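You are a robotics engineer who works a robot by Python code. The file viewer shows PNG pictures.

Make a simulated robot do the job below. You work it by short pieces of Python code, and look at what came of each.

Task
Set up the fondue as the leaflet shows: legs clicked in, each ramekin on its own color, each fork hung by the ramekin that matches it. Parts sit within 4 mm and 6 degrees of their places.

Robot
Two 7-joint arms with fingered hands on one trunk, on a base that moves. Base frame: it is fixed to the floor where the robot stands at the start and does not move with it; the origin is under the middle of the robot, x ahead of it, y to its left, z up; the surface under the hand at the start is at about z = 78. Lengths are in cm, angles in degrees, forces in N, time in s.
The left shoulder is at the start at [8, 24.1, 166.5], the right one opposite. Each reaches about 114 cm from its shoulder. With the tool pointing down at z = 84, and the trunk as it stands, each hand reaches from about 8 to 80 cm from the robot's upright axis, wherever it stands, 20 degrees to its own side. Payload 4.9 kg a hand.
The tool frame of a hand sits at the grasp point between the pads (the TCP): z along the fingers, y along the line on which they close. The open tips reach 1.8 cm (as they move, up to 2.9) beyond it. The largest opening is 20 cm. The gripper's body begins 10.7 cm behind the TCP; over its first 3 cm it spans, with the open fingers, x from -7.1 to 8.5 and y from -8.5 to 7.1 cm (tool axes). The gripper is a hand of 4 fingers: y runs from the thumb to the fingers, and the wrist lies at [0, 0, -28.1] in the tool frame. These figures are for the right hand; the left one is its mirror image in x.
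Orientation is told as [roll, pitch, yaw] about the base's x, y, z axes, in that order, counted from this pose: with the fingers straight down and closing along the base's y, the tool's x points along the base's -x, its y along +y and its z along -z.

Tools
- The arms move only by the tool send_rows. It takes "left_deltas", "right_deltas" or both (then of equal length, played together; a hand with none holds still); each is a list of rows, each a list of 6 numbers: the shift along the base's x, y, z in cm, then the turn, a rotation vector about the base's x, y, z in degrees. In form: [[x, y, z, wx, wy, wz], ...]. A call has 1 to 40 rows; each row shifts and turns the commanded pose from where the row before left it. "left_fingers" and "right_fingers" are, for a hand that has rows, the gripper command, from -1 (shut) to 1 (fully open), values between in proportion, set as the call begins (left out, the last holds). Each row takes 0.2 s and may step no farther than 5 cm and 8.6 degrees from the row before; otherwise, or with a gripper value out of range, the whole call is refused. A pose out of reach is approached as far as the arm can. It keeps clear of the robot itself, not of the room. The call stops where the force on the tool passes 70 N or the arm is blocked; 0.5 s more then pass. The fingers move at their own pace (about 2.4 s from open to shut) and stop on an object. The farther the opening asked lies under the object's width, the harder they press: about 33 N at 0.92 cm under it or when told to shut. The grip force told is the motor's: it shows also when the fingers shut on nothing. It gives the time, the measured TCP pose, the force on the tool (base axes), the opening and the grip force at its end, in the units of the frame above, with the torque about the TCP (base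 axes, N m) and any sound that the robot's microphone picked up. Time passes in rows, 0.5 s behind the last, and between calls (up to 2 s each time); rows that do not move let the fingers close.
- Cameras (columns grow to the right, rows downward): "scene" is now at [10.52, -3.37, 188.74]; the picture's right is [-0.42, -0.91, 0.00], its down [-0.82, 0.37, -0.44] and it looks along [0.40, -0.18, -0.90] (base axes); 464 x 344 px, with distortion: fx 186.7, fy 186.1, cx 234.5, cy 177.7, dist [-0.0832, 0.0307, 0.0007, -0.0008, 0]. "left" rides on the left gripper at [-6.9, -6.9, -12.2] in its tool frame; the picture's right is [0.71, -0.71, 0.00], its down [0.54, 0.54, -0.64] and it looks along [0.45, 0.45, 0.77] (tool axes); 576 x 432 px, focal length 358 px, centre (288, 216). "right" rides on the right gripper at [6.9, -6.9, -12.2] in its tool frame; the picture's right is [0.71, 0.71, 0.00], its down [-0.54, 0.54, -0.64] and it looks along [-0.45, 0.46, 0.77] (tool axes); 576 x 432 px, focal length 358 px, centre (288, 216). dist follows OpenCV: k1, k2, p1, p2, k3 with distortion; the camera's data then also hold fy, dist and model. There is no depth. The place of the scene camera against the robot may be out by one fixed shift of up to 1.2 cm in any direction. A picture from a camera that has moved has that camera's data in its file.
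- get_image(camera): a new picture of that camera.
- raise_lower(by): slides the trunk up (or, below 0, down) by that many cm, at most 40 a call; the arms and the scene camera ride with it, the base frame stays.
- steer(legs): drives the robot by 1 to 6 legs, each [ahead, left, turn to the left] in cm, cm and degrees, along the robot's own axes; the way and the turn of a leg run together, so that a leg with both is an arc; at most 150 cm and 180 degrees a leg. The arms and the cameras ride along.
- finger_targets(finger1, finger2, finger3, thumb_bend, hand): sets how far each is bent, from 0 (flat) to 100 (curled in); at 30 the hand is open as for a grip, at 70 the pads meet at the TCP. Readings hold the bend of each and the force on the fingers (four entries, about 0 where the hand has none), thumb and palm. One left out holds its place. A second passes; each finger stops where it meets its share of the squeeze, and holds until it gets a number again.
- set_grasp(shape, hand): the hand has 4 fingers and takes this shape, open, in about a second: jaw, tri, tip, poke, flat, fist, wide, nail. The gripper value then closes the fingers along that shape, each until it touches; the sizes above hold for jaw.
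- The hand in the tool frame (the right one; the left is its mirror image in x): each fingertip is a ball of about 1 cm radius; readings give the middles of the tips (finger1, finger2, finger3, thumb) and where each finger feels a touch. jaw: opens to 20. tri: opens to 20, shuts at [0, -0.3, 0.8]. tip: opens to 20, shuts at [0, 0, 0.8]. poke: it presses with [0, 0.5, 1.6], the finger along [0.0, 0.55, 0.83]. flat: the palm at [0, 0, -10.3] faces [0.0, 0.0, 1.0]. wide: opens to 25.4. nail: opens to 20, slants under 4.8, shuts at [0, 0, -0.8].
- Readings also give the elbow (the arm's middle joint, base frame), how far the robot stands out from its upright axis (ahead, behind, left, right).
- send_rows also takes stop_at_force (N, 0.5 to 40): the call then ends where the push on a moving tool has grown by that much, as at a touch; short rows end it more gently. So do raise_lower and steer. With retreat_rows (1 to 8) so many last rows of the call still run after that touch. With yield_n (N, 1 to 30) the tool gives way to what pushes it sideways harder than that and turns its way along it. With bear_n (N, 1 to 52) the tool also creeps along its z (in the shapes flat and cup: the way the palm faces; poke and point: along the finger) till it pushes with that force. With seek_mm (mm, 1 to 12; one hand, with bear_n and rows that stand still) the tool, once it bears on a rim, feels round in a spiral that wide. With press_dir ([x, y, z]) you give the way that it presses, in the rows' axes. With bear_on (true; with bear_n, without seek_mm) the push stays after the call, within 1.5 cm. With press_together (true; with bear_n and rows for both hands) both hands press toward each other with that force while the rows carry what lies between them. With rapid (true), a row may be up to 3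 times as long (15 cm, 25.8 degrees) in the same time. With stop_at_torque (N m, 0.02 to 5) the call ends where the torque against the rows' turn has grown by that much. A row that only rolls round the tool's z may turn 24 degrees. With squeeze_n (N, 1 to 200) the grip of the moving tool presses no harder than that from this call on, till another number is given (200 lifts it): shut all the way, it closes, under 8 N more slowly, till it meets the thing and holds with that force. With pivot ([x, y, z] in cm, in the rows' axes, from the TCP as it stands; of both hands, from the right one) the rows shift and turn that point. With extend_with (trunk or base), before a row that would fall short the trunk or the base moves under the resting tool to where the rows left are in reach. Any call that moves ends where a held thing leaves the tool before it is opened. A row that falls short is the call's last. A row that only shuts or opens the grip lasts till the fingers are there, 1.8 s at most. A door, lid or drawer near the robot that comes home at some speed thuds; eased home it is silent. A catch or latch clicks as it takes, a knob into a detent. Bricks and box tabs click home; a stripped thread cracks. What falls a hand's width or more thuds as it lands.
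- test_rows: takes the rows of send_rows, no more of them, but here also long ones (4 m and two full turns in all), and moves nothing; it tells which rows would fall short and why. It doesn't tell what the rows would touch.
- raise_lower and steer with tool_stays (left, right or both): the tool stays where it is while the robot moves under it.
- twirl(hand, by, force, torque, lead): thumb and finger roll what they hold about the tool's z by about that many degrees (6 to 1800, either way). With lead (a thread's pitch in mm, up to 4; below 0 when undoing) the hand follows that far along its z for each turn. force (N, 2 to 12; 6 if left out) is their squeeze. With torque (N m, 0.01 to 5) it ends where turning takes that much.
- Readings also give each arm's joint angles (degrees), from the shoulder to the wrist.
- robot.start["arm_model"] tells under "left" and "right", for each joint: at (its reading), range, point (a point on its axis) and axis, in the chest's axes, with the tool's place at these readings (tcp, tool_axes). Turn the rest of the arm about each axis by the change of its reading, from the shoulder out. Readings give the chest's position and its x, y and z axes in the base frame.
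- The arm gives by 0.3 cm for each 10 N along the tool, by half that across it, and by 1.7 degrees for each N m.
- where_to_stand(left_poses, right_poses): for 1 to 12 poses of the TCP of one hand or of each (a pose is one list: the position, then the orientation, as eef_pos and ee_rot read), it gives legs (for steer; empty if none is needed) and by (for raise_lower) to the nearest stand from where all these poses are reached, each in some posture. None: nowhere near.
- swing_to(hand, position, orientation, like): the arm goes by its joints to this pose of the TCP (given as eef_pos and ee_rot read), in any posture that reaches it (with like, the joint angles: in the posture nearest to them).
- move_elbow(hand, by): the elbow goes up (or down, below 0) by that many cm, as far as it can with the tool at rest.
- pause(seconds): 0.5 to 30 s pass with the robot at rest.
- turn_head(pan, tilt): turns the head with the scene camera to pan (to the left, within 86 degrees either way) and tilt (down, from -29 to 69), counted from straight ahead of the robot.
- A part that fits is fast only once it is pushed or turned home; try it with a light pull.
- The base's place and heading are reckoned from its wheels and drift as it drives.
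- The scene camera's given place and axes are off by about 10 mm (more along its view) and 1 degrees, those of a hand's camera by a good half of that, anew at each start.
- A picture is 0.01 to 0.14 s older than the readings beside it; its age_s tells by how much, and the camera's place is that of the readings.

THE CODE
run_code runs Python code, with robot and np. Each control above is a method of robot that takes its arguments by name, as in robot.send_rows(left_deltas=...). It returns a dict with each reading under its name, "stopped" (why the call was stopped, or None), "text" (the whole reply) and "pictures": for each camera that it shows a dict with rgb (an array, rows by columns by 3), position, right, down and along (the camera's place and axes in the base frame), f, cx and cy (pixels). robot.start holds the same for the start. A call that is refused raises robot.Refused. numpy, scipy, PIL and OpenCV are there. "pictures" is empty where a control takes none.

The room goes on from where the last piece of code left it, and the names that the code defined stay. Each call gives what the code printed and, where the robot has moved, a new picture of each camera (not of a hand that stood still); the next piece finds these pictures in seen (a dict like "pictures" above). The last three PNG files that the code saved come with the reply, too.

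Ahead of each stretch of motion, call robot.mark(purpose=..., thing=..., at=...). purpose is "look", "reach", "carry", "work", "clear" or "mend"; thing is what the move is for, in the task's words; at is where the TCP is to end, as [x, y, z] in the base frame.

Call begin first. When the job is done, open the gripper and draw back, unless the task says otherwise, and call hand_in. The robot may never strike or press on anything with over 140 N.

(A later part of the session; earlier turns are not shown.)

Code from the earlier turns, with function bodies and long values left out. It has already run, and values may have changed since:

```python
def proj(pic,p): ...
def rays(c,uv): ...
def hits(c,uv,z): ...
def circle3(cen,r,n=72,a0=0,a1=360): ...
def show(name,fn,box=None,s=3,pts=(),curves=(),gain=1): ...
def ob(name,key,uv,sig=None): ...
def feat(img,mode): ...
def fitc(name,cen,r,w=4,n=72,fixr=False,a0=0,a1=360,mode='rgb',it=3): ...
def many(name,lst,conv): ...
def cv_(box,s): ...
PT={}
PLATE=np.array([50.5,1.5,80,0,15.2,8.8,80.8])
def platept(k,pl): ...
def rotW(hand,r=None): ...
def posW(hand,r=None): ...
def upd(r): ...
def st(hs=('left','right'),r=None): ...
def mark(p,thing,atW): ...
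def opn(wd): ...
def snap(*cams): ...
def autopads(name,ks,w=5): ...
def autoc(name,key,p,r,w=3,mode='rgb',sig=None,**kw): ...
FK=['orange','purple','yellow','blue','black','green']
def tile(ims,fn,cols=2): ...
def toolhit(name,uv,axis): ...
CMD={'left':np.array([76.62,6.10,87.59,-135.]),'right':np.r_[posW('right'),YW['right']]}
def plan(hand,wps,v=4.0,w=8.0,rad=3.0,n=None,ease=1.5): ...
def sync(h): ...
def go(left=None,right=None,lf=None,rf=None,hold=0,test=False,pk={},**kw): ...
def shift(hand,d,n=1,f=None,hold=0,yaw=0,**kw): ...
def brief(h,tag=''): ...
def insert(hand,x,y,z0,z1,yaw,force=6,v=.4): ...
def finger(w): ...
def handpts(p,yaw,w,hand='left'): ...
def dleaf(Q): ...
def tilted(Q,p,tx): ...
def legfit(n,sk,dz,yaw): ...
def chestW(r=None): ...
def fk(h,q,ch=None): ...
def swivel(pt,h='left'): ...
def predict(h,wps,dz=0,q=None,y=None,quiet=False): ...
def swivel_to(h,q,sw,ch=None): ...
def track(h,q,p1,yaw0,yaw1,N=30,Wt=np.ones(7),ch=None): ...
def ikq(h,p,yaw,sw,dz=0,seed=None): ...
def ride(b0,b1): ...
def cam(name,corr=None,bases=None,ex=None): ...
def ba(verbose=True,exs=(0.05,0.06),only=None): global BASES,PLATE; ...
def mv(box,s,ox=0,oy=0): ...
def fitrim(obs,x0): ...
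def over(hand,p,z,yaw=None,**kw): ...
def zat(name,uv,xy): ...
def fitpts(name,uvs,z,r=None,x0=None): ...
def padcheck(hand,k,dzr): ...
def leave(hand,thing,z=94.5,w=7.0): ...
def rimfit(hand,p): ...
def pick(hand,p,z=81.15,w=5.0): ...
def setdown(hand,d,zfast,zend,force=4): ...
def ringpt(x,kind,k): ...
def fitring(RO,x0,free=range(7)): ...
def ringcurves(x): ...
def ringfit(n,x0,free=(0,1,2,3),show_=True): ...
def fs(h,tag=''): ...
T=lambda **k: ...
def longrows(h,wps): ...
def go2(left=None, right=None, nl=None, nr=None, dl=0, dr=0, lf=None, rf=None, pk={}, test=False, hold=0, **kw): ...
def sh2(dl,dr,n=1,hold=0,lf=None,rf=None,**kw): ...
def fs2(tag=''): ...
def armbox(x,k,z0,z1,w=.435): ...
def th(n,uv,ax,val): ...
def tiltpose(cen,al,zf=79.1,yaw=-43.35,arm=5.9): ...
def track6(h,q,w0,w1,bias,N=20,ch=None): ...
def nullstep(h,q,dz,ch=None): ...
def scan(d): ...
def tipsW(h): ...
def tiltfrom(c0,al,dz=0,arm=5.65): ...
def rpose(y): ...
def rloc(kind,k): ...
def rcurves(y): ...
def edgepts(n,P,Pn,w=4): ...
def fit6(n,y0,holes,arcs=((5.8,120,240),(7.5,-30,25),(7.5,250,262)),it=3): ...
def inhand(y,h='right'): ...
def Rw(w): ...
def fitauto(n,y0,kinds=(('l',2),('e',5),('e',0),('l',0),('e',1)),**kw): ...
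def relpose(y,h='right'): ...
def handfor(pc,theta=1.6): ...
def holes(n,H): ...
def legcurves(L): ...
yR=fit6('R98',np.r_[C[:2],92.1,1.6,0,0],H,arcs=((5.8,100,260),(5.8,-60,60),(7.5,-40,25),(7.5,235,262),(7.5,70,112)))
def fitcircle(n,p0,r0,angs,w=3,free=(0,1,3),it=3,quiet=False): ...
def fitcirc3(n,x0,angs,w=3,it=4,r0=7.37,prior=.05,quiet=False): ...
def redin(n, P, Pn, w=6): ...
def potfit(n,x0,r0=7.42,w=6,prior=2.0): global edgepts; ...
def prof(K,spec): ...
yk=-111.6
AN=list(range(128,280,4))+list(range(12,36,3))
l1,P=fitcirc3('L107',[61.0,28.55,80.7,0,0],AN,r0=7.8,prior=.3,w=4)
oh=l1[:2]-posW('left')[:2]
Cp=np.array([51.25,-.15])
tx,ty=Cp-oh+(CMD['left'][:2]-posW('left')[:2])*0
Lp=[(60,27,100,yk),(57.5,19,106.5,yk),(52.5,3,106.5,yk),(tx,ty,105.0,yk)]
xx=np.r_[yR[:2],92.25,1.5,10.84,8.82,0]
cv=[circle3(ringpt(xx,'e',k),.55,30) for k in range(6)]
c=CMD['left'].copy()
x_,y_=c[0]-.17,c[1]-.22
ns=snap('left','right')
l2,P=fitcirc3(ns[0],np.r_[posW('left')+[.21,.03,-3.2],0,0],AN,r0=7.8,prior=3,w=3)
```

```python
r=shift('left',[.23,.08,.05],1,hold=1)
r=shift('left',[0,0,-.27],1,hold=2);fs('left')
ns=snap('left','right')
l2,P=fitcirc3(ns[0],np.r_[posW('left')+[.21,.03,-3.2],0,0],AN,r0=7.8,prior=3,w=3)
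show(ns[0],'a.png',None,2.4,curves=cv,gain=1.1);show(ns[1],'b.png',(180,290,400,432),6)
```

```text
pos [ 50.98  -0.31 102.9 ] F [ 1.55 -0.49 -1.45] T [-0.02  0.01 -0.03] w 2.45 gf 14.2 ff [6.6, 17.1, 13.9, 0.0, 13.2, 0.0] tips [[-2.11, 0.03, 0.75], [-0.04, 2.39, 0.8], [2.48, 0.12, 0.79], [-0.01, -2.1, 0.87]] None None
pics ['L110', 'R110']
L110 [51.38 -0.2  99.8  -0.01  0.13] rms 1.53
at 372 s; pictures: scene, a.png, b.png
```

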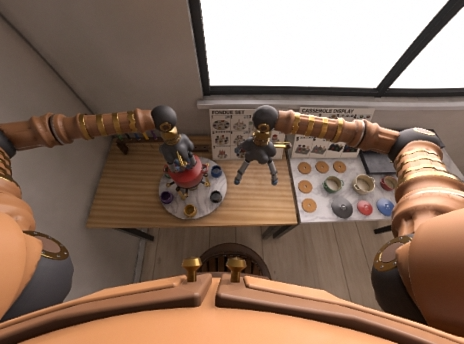

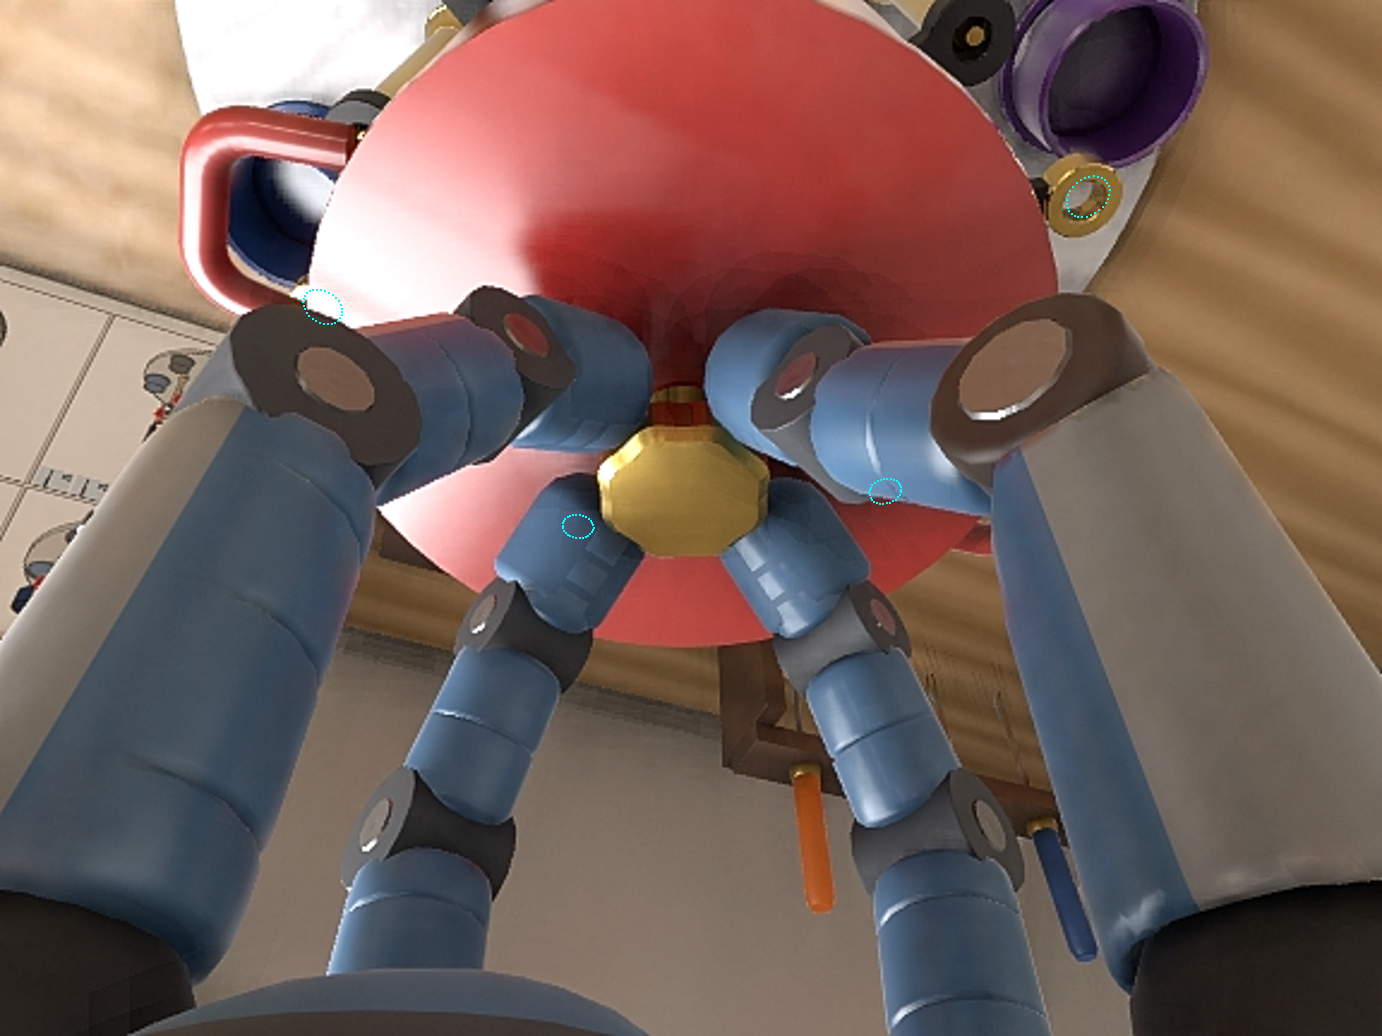

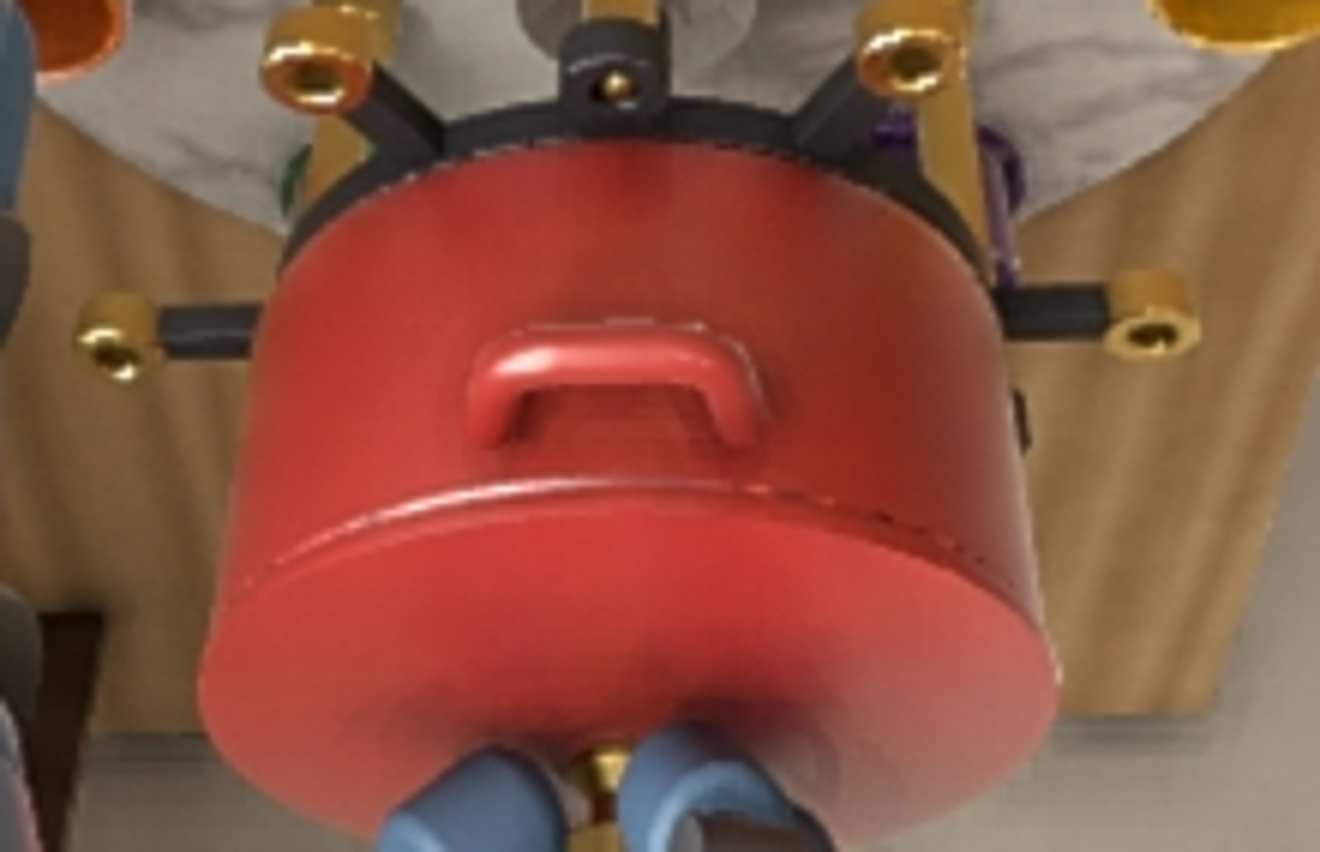

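```python
mark('clear','lid',[51.1,-.3,106.5])
r=shift('left',[0,0,0],1,f=opn(4.6),hold=1,squeeze_n=10);fs('left','open')
if max(r['left_finger forces'])<1.5:
    r=shift('left',[0,0,3.6],2);fs('left','up')
ns=snap('left','right')
print({k:np.round(v,2).tolist() for k,v in PT.items() if k.startswith(('ft_','fc_'))}, FK if 'FK' in globals() else '')
show(ns[0],'a.png',None,2.4,gain=1.2,pts=[PT[k] for k in PT if k.startswith('ft_')]);show('L71','b.png',(40,230,340,410),5,gain=1.5,pts=[PT[k] for k in PT if k.startswith(('ft_','fc_'))])
show('L107','c.png',(220,270,360,432),7,gain=1.7)
```

```text
open pos [ 50.99  -0.33 102.94] F [-0.42  0.21 -1.36] T [ 0.02 -0.03  0.  ] w 4.6 gf 0.1 ff [0.0, 0.1, 0.1, 0.0, 0.1, 0.1] tips [[-3.21, -0.03, 0.84], [-0.03, 3.28, 0.79], [3.41, -0.02, 0.8], [0.05, -3.31, 0.8]] None None
up pos [ 50.97  -0.31 106.37] F [ 0.41  0.3  -1.  ] T [-0.01  0.01 -0.02] w 4.6 gf 0.0 ff [0.0, 0.0, 0.0, 0.1, 0.0, 0.0] tips [[-3.21, -0.03, 0.84], [-0.03, 3.28, 0.79], [3.25, 0.03, 0.77], [0.05, -3.31, 0.8]] None None
pics ['L111', 'R111']
{'fc_black': [75.55, 37.05, 89.28], 'fc_blue': [75.64, 32.0, 89.29], 'fc_green': [75.49, 42.19, 89.18], 'fc_orange': [76.02, 16.96, 89.35], 'fc_yellow': [75.86, 27.06, 89.25], 'ft_green': [75.41, 42.13, 96.37], 'ft_orange': [76.23, 17.12, 96.47], 'ft_purple': [75.99, 22.06, 96.51], 'ft_yellow': [75.78, 26.92, 96.57]} ['orange', 'purple', 'yellow', 'blue', 'black', 'green']
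at 374 s; pictures: scene, left, a.png, b.png, c.png
```

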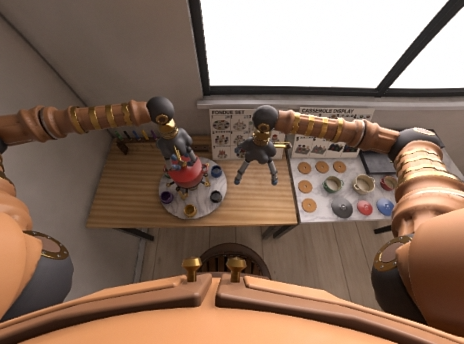

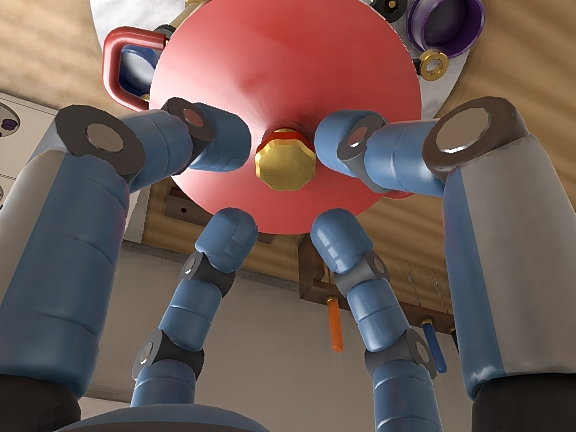

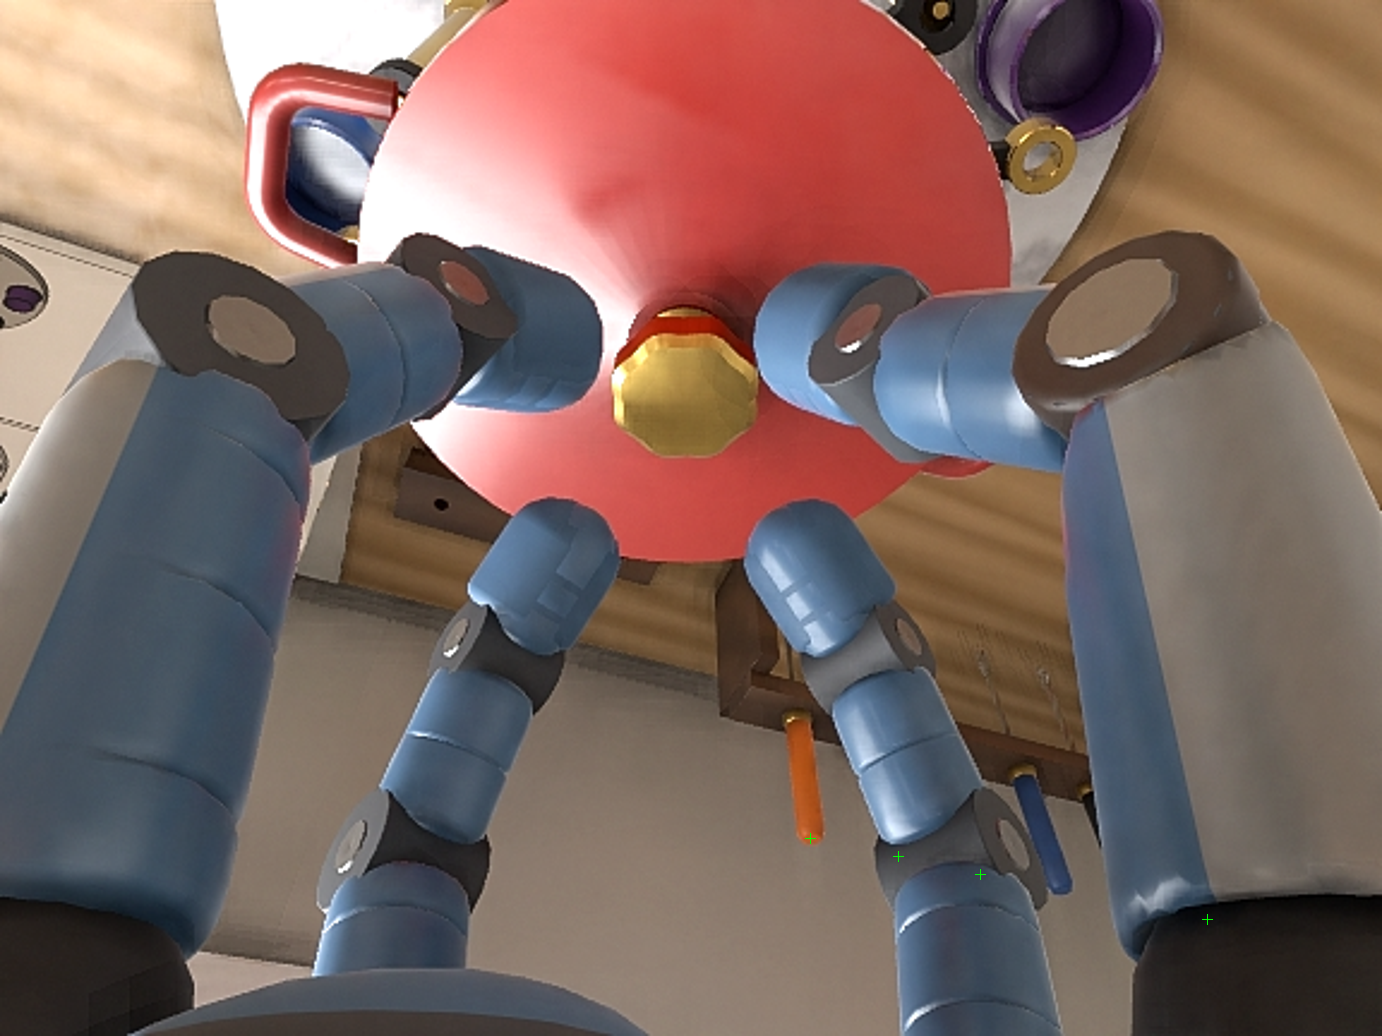

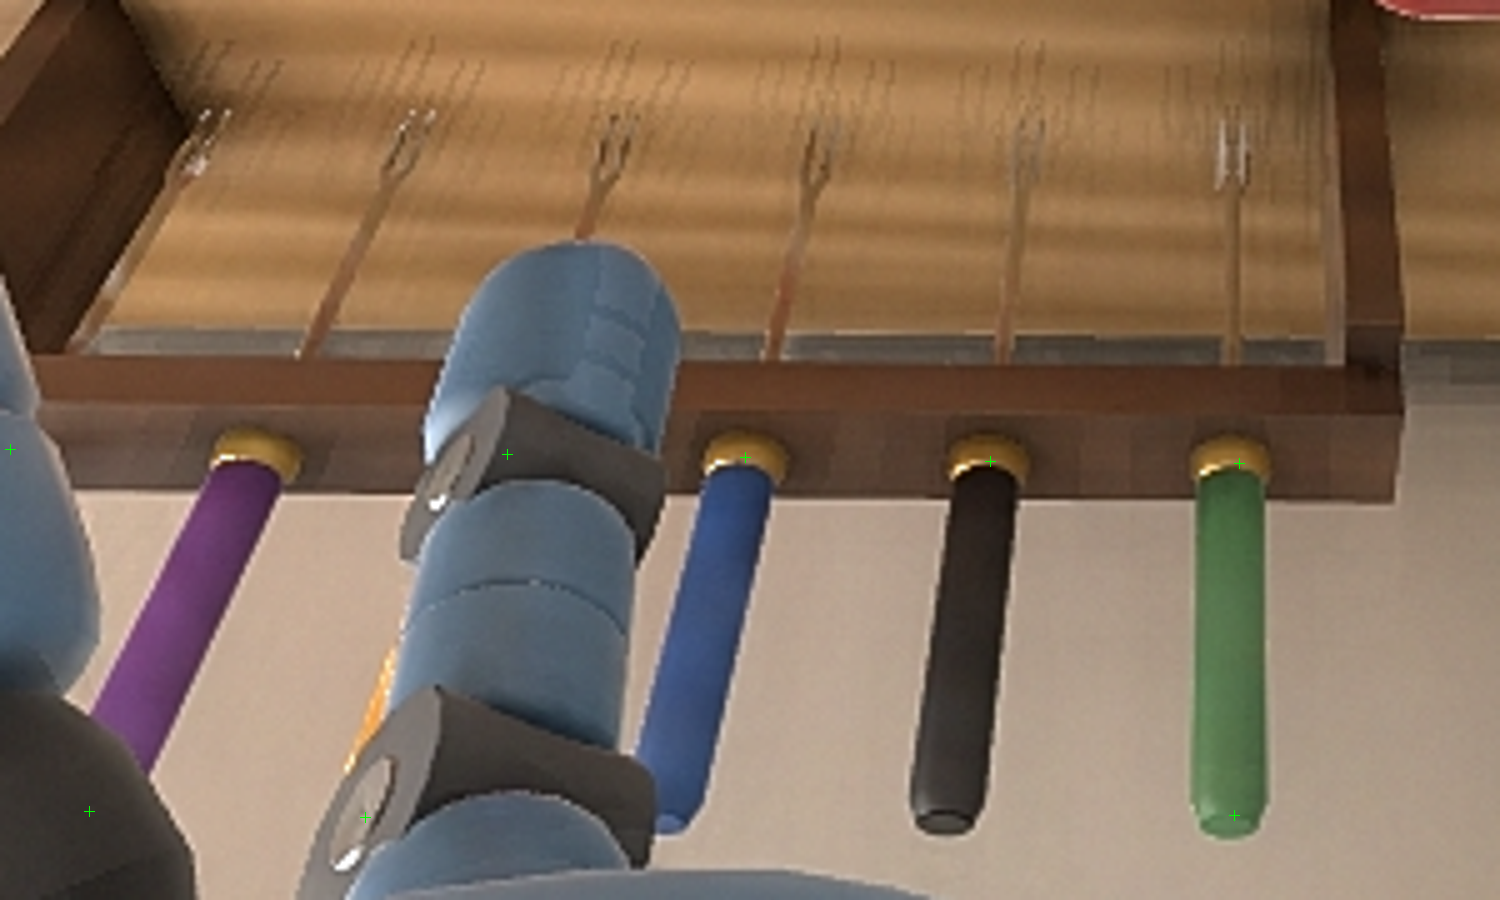

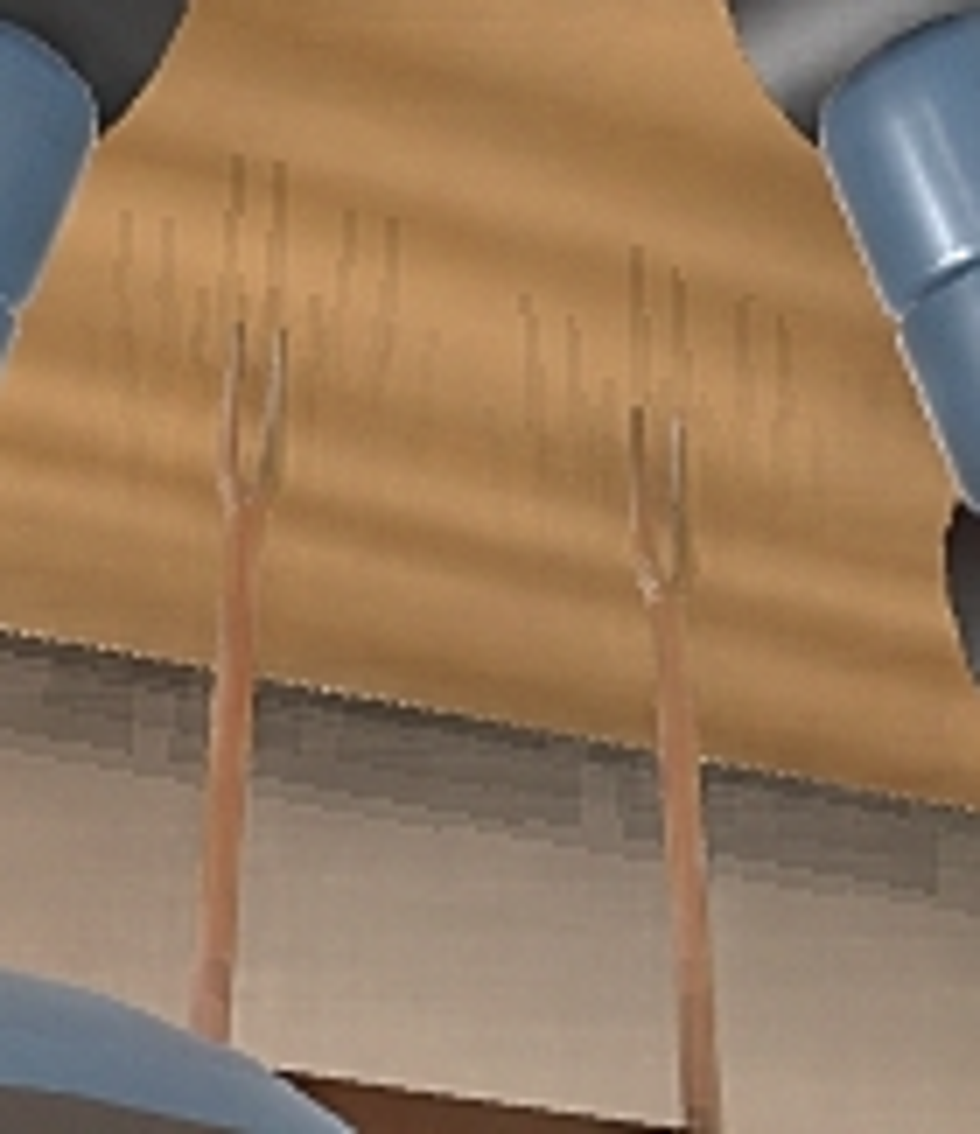

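```python
def onvert(n,uv,xy):
    c=cam(n);o_=np.array(c['position']);v=rays(c,[uv])[0] if np.ndim(rays(c,[uv]))==2 else rays(c,uv)
    t=((np.array(xy[:2])-o_[:2])@v[:2])/(v[:2]@v[:2]);return o_+v*t
FX={'orange':(76.1,17.03),'purple':(75.96,22.03),'yellow':(75.81,27.02),'blue':(75.66,32.02),'black':(75.53,37.05),'green':(75.42,42.08)}
for k,uvs in (('blue',[(240,322),(282,329)]),('black',[(637,406),(679,418)])):
    P_=[onvert('L107',np.array(u)/7+[220,270]-.5,FX[k]) for u in uvs];print(k,np.round(P_,2),np.linalg.norm(P_[0]-P_[1]))
for k,u in (('purple',(424,110)),('yellow',(625,115)),('blue',(830,118)),('black',(1030,120)),('green',(1236,121))):
    print(k,'tip',onvert('L71',np.array(u)/5+[40,230]-.5,FX[k]))
for k,u in (('blue',(668,824)),('black',(945,821)),('green',(1229,826))):
    print(k,'top',onvert('L71',np.array(u)/5+[40,230]-.5,FX[k]))
for k,u in (('orange',(812,838)),('blue',(1059,887))):
    print(k,'top',onvert('L111',np.array(u)/2.4-.5,FX[k]))
c=cam('L71');dist=(np.array([75.42,42.08,95])-c['position'])@np.array(c['along']);print('handle dia',76/5*dist/358,'collar',78/5*((np.array([75.42,42.08,89.2])-c['position'])@np.array(c['along']))/358)
EY={k:np.r_[ringpt(xx,'e',i)] for i,k in enumerate(['orange','green','purple','yellow','black','blue'])};print(EY)
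FY={'orange':-133.4,'yellow':-133.4,'green':-163.4,'black':-163.4,'purple':-103.4,'blue':-103.4}
print([ (k,np.round(platept(k,PLATE)[:2],1).tolist()) for k in EY])
k='blue';f=FX[k];e=EY[k]
Lp=[(62,16,106.5,-108),(f[0],f[1],103,FY[k]),(f[0],f[1],96.6,FY[k]),(f[0],f[1],108,FY[k]),(69,26,110.5,FY[k]),(65,0,110.5,FY[k]),(e[0],e[1],110,FY[k]),(e[0],e[1],100,FY[k])]
print(robot.test_rows(left_deltas=longrows('left',Lp))['text']);q=predict('left',Lp)
```

```text
blue [[75.73 31.8  79.54]
 [75.58 32.27 79.6 ]] 0.4933314806954557
black [[75.64 36.84 79.44]
 [75.4  37.28 79.63]] 0.5303666752730815
purple tip [75.94 21.99 79.59]
yellow tip [75.79 26.97 79.67]
blue tip [75.66 32.02 79.66]
black tip [75.52 36.96 79.63]
green tip [75.42 42.06 79.52]
blue top [75.71 32.19 96.6 ]
black top [75.53 37.03 96.52]
green top [75.42 42.03 96.53]
orange top [76.05 17.11 96.53]
blue top [75.69 31.99 96.32]
handle dia 1.38652357165344 collar 1.6153435494495552
{'orange': array([62.03,  0.11, 92.25]), 'green': array([56.36,  9.35, 92.25]), 'purple': array([45.53,  9.07, 92.25]), 'yellow': array([40.35, -0.46, 92.25]), 'black': array([46.02, -9.7 , 92.25]), 'blue': array([56.85, -9.42, 92.25])}
[('orange', [66.3, 0.3]), ('green', [58.4, 13.2]), ('purple', [43.2, 12.8]), ('yellow', [36.0, -0.6]), ('black', [43.9, -13.5]), ('blue', [59.1, -13.1])]
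every row is in reach
left fingertips at the last pose, as now bent (base frame): [[52.3, -42.1, 99.2], [56.7, -43.4, 99.2], [57.9, -38.9, 99.2], [53.4, -37.6, 99.2]]
[  62.    16.   106.5 -108. ] elbow [ 29.41  40.33 145.03] maxY 40.3 sw 94 q [  62.   82. -106.  102.   78.  -77.   25.]
[  75.66   32.02  103.   -103.4 ] elbow [ 35.43  35.   142.69] maxY 40.2 sw 94 q [  52.   79. -102.   60.   86.  -74.   -3.]
[  75.66   32.02   96.6  -103.4 ] elbow [ 36.27  32.84 139.14] maxY 34.9 sw 94 q [  49.   74. -103.   53.   84.  -70.   -6.]
[  75.66   32.02  108.   -103.4 ] elbow [ 34.95  36.15 145.43] maxY 36.2 sw 95 q [  53.   82. -100.   64.   87.  -78.   -2.]
[  69.    26.   110.5 -103.4] elbow [ 30.4   40.05 147.31] maxY 40.1 sw 95 q [  61.   85. -101.   86.   85.  -79.   12.]
[  65.     0.   110.5 -103.4] elbow [ 39.09  32.07 146.24] maxY 39.8 sw 92 q [  46.   83. -101.  101.   81.  -81.   44.]
[  56.85   -9.42  110.   -103.4 ] elbow [ 41.35  28.85 144.96] maxY 31.9 sw 91 q [  41.   82. -103.  113.   77.  -82.   61.]
[  56.85   -9.42  100.   -103.4 ] elbow [ 40.75  27.5  139.55] maxY 28.8 sw 91 q [  40.   75. -110.  107.   69.  -76.   59.]
at 374 s; pictures: scene
```

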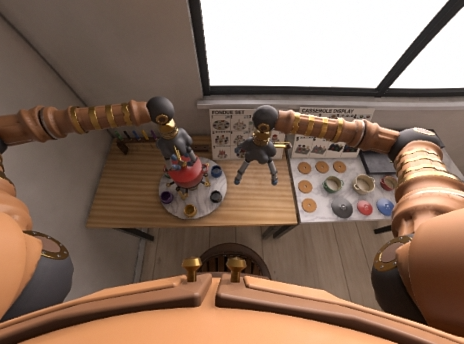

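```python
def forkcurves(xy,ztop=96.55):
    return [circle3([xy[0],xy[1],ztop],.45,24),circle3([xy[0],xy[1],ztop-.7],.69,36),circle3([xy[0],xy[1],ztop-7.3],.8,36)]
def toplook(k,box=None):
    n=snap('left')[0];f=FX[k];uv=proj(cam(n),[f[0],f[1],94.5])[0];box=(int(uv[0]-60),int(uv[1]-75),int(uv[0]+60),int(uv[1]+65))
    show(n,'a.png',box,7,curves=forkcurves(f),gain=1.4,pts=[np.r_[posW('left')[:2],96.55]]);print('box',box,'hand',posW('left'),'fork',f,'CMD',CMD['left']);return n,box
k='blue';f=FX[k]
mark('reach','blue fork',[f[0],f[1],96.45])
r=go(left=[(60,13,106.5,-108),(f[0]-.5,f[1]-.7,103.5,FY[k]),(f[0],f[1],99.3,FY[k])],lf=opn(2.5),pk=dict(rad=5));brief('left')
n,box=toplook(k)
```

```text
t 377.3 [75.7  32.07 99.25] F [ 0.3  -0.41 -0.3 ] w 2.48 elbowY 33.6  []
pics ['L112']
box (222, 72, 342, 212) hand [75.7  32.07 99.25] fork (75.66, 32.02) CMD [  75.66   32.02   99.3  -103.4     0.      0.  ]
at 377 s; pictures: scene, left, a.png
```

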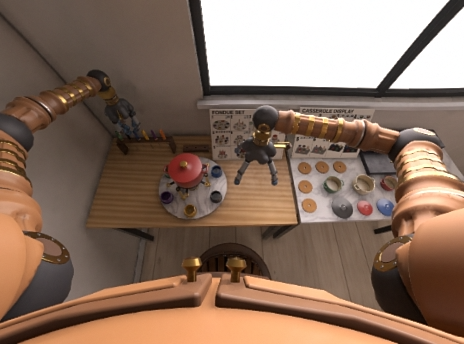

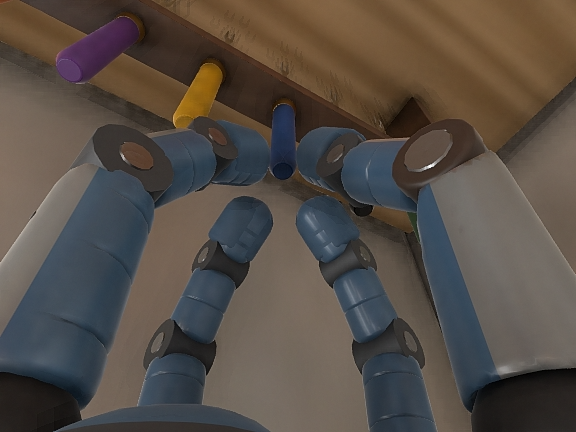

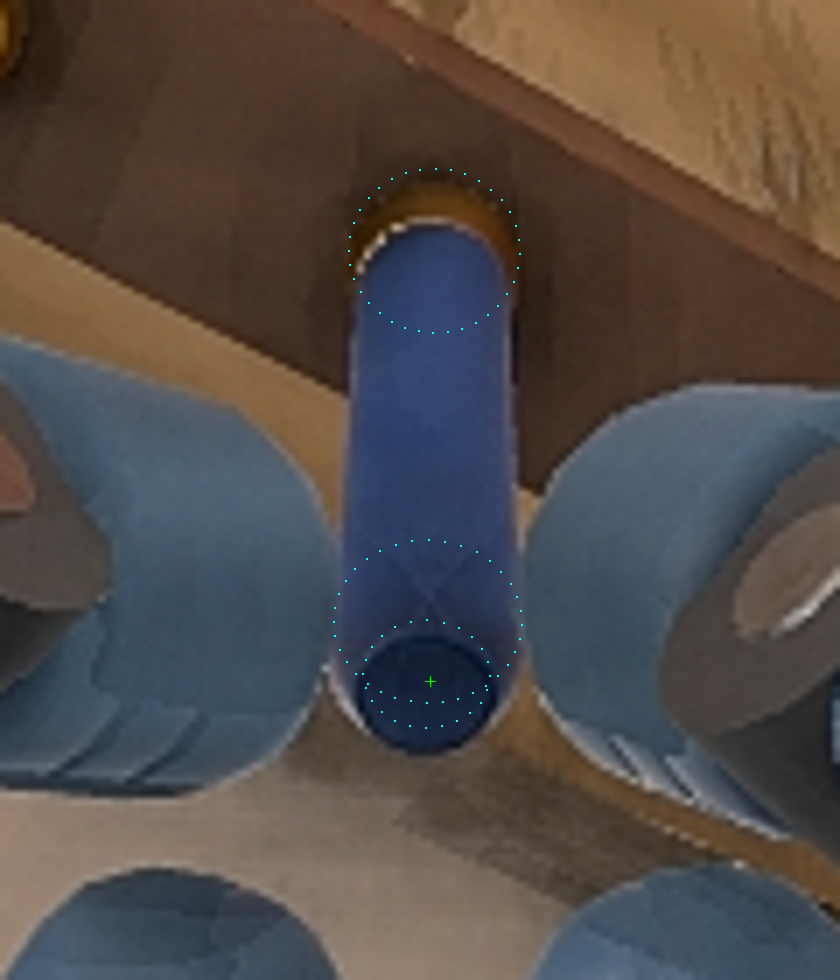

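```python
def forkgrip(k,d):
    c=CMD['left'].copy();dz=96.45-posW('left')[2]
    r=go(left=[(c[0]+d[0],c[1]+d[1],c[2]+dz*.4,c[3]),(c[0]+d[0],c[1]+d[1],c[2]+dz,c[3])],pk=dict(v=1.3,rad=.4));fs('left','down')
    if max(r['left_finger forces'])>1.5: return False
    r=shift('left',[0,0,0],1,f=opn(0.0),hold=2,squeeze_n=10);fs('left','grip');print(r.get('left_touch'))
    return np.array(r['left_finger forces'])[[0,1,2,4]].min()>2
ok=forkgrip(k,[.07,.04]);print(ok)
n=snap('left')[0];show(n,'a.png',(200,20,380,260),5,gain=1.5,curves=forkcurves(f))
```

```text
down pos [75.8  31.99 96.39] F [0.85 0.03 0.1 ] T [-0.01 -0.02 -0.03] w 2.48 gf 0.0 ff [0.1, 0.1, 0.1, 0.0, 0.0, 0.0] tips [[-2.17, 0.07, 0.78], [-0.02, 2.21, 0.79], [2.22, 0.06, 0.85], [0.01, -2.21, 0.81]] None None
grip pos [75.8  32.   96.38] F [-0.32 -0.05  0.18] T [-0.01 -0.01 -0.02] w 0.93 gf 10.2 ff [9.4, 9.7, 9.3, 0.0, 9.8, 0.0] tips [[-1.33, -0.02, 0.83], [0.05, 1.47, 0.81], [1.42, -0.08, 0.84], [-0.06, -1.27, 0.87]] None None
[[-0.69, 0.01, 0.77], [0.0, 0.82, 0.91], [0.68, -0.01, 0.78], [-0.05, -0.61, 0.78]]
True
pics ['L113']
at 381 s; pictures: scene, left, a.png
```

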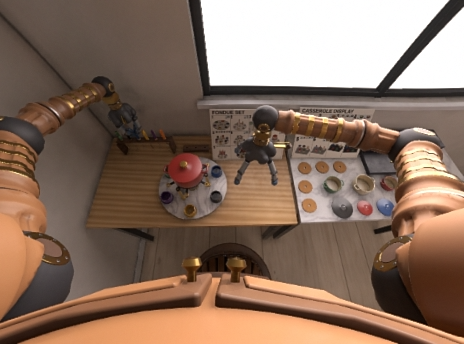

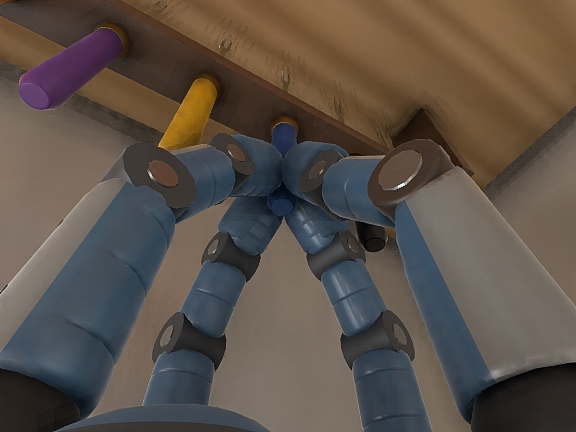

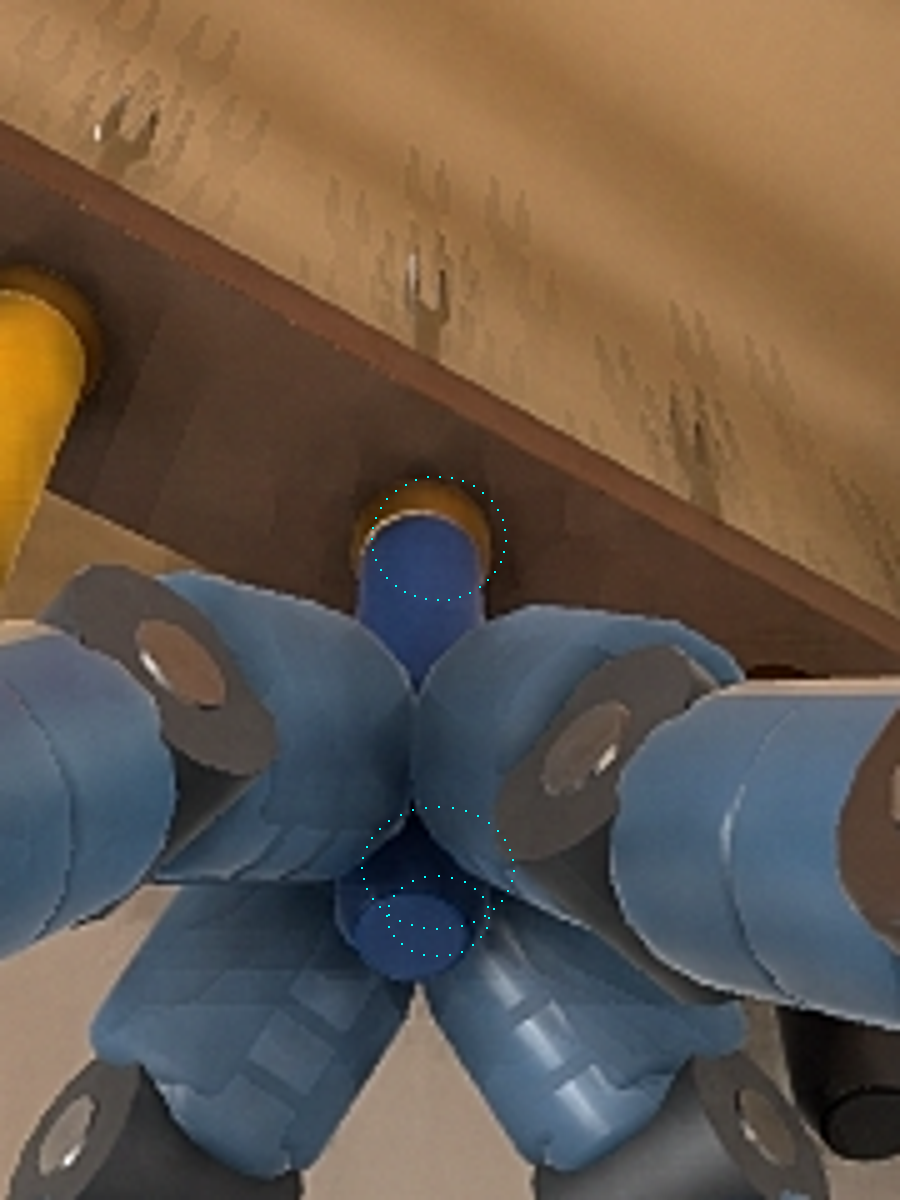

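```python
def forkcarry(k,via,ztop=110.7):
    c=CMD['left'].copy();e=EY[k];y_=c[3]
    mark('carry',k+' fork',[e[0],e[1],99.7])
    Lp=[(c[0],c[1],109.3,y_)]+[(v[0],v[1],ztop,y_) for v in via]+[(e[0],e[1],109.9,y_)]
    # slow out of the rack, then at the usual pace
    rows=plan('left',Lp,v=3.2,rad=2.8,ease=2.0);t=robot.test_rows(left_deltas=rows)['text'].split('\n')[0];print(len(rows),t)
    if 'every row' not in t: return None
    r=go(left=Lp,pk=dict(v=3.2,rad=2.8,ease=2.0),hold=1);fs('left','over eye');return tiplook(k)
def tiplook(k):
    ns=snap('left','right');e=EY[k];tip=posW('left')-[0,0,16.8]
    ims=[];out=[]
    for n_,h,s in ((ns[0],26,14),(ns[1],18,20)):
        uv=proj(cam(n_),e+[0,0,.8])[0];box=(int(uv[0]-h),int(uv[1]-h),int(uv[0]+h),int(uv[1]+h));out.append((n_,box,s))
        ims.append(show(n_,None,box,s,curves=[circle3(e,.55,24)],gain=1.3,pts=[tip]))
    tile(ims,'a.png');print(out);return out
o_=forkcarry('blue',[(70,28.5),(65.5,3),(62,-7)])
```

```text
21 every row is in reach
over eye pos [ 56.83  -9.41 109.99] F [ 0.16 -0.56 -1.2 ] T [0.   0.   0.04] w 0.93 gf 10.4 ff [9.3, 9.4, 9.4, 0.1, 9.2, 0.0] tips [[-1.33, -0.02, 0.83], [0.05, 1.47, 0.81], [1.42, -0.08, 0.84], [-0.06, -1.27, 0.87]] None None
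pics ['L114', 'R114']
[('L114', (259, 45, 311, 97), 14), ('R114', (212, 289, 248, 325), 20)]
at 386 s; pictures: scene, left, a.png
```

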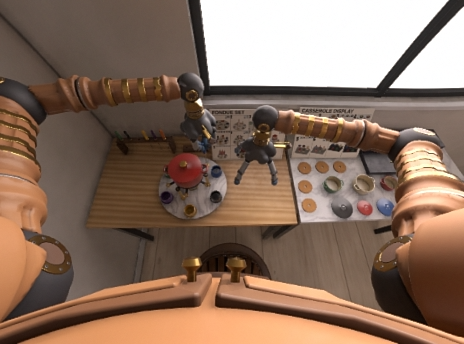

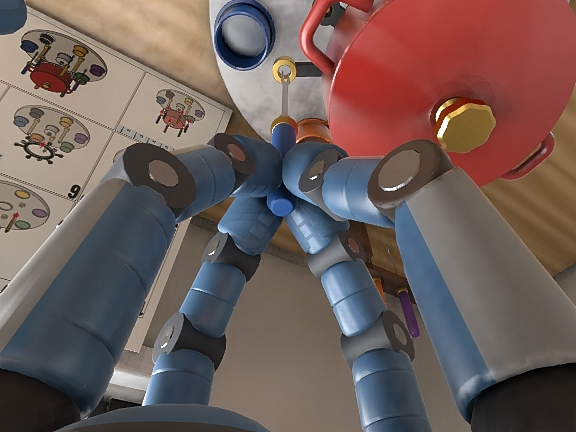

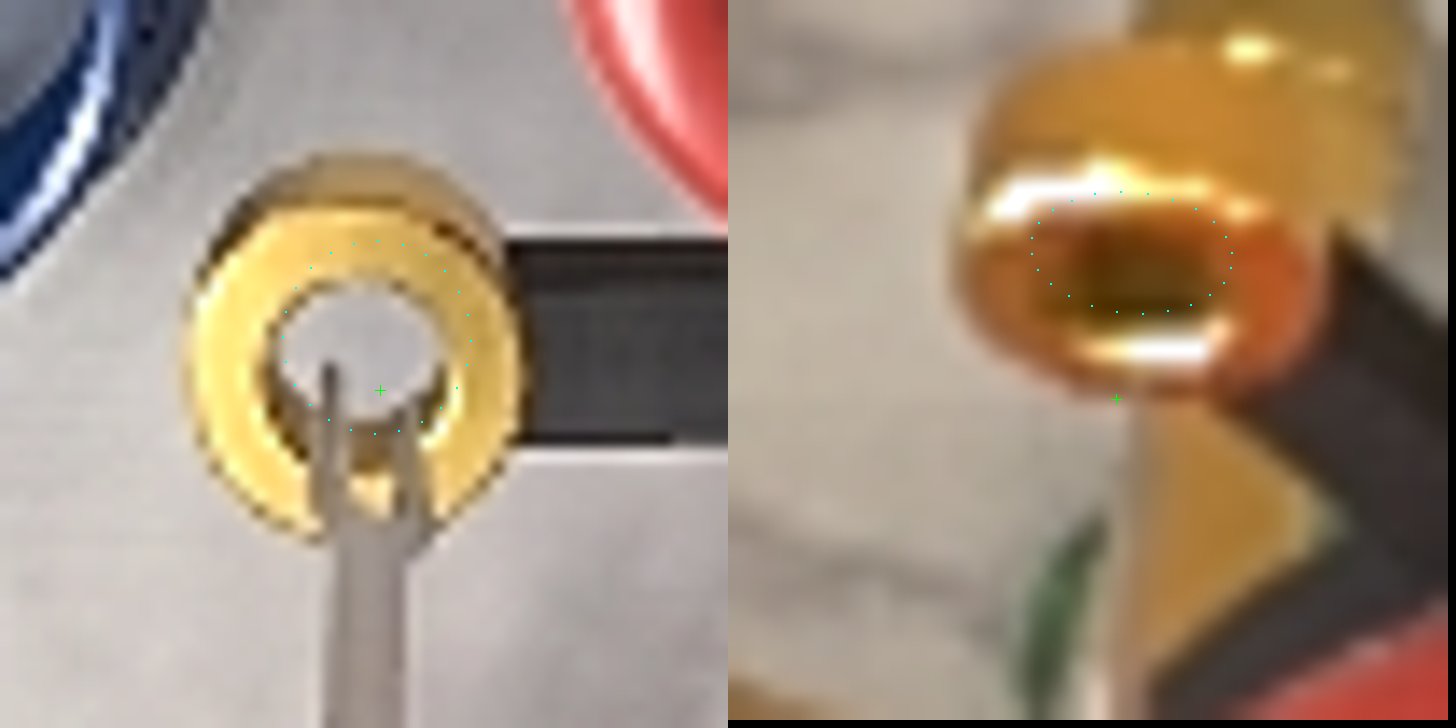

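```python
def zoom2px(p,box,s): return [p[0]/s+box[0]-.5,p[1]/s+box[1]-.5]
c=cam('L114');box=(259,45,311,97)
e=hits(c,[zoom2px((358,372),box,14)],92.25)[0]
t=hits(c,[zoom2px((368,378),box,14)],posW('left')[2]-16.8)[0]
print(e,t,e-t)
out=tiplook('blue')
```

```text
[57.08 -9.42 92.25] [56.81 -9.5  93.19] [ 0.27  0.09 -0.94]
pics ['L115', 'R115']
[('L115', (259, 45, 311, 97), 14), ('R115', (212, 289, 248, 325), 20)]
at 386 s; pictures: a.png
```

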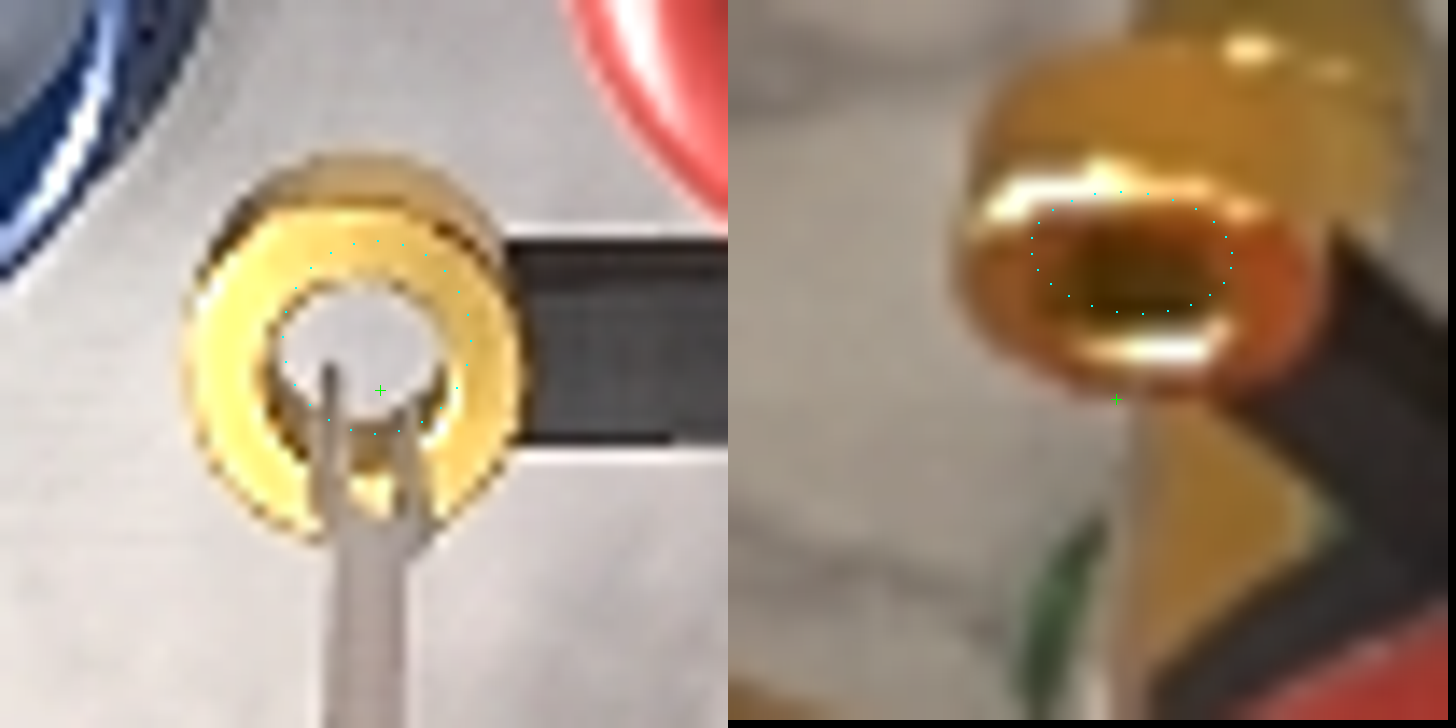

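```python
mark('carry','blue fork',[56.97,-9.40,99.6])
r=go(left=[(56.97,-9.40,109.4,-103.4),(56.97,-9.40,107.4,-103.4)],pk=dict(v=.4,rad=.2),stop_at_force=2.5);fs('left','enter')
out=tiplook('blue')
```

```text
enter pos [ 56.97  -9.32 107.26] F [-0.76 -0.66 -1.  ] T [0.02 0.01 0.03] w 0.92 gf 10.3 ff [9.1, 9.3, 9.6, 0.0, 9.4, 0.0] tips [[-1.33, -0.02, 0.83], [0.05, 1.47, 0.81], [1.42, -0.08, 0.84], [-0.06, -1.27, 0.87]] None None
pics ['L116', 'R116']
[('L116', (258, 57, 310, 109), 14), ('R116', (212, 289, 248, 325), 20)]
at 388 s; pictures: scene, left, a.png
```

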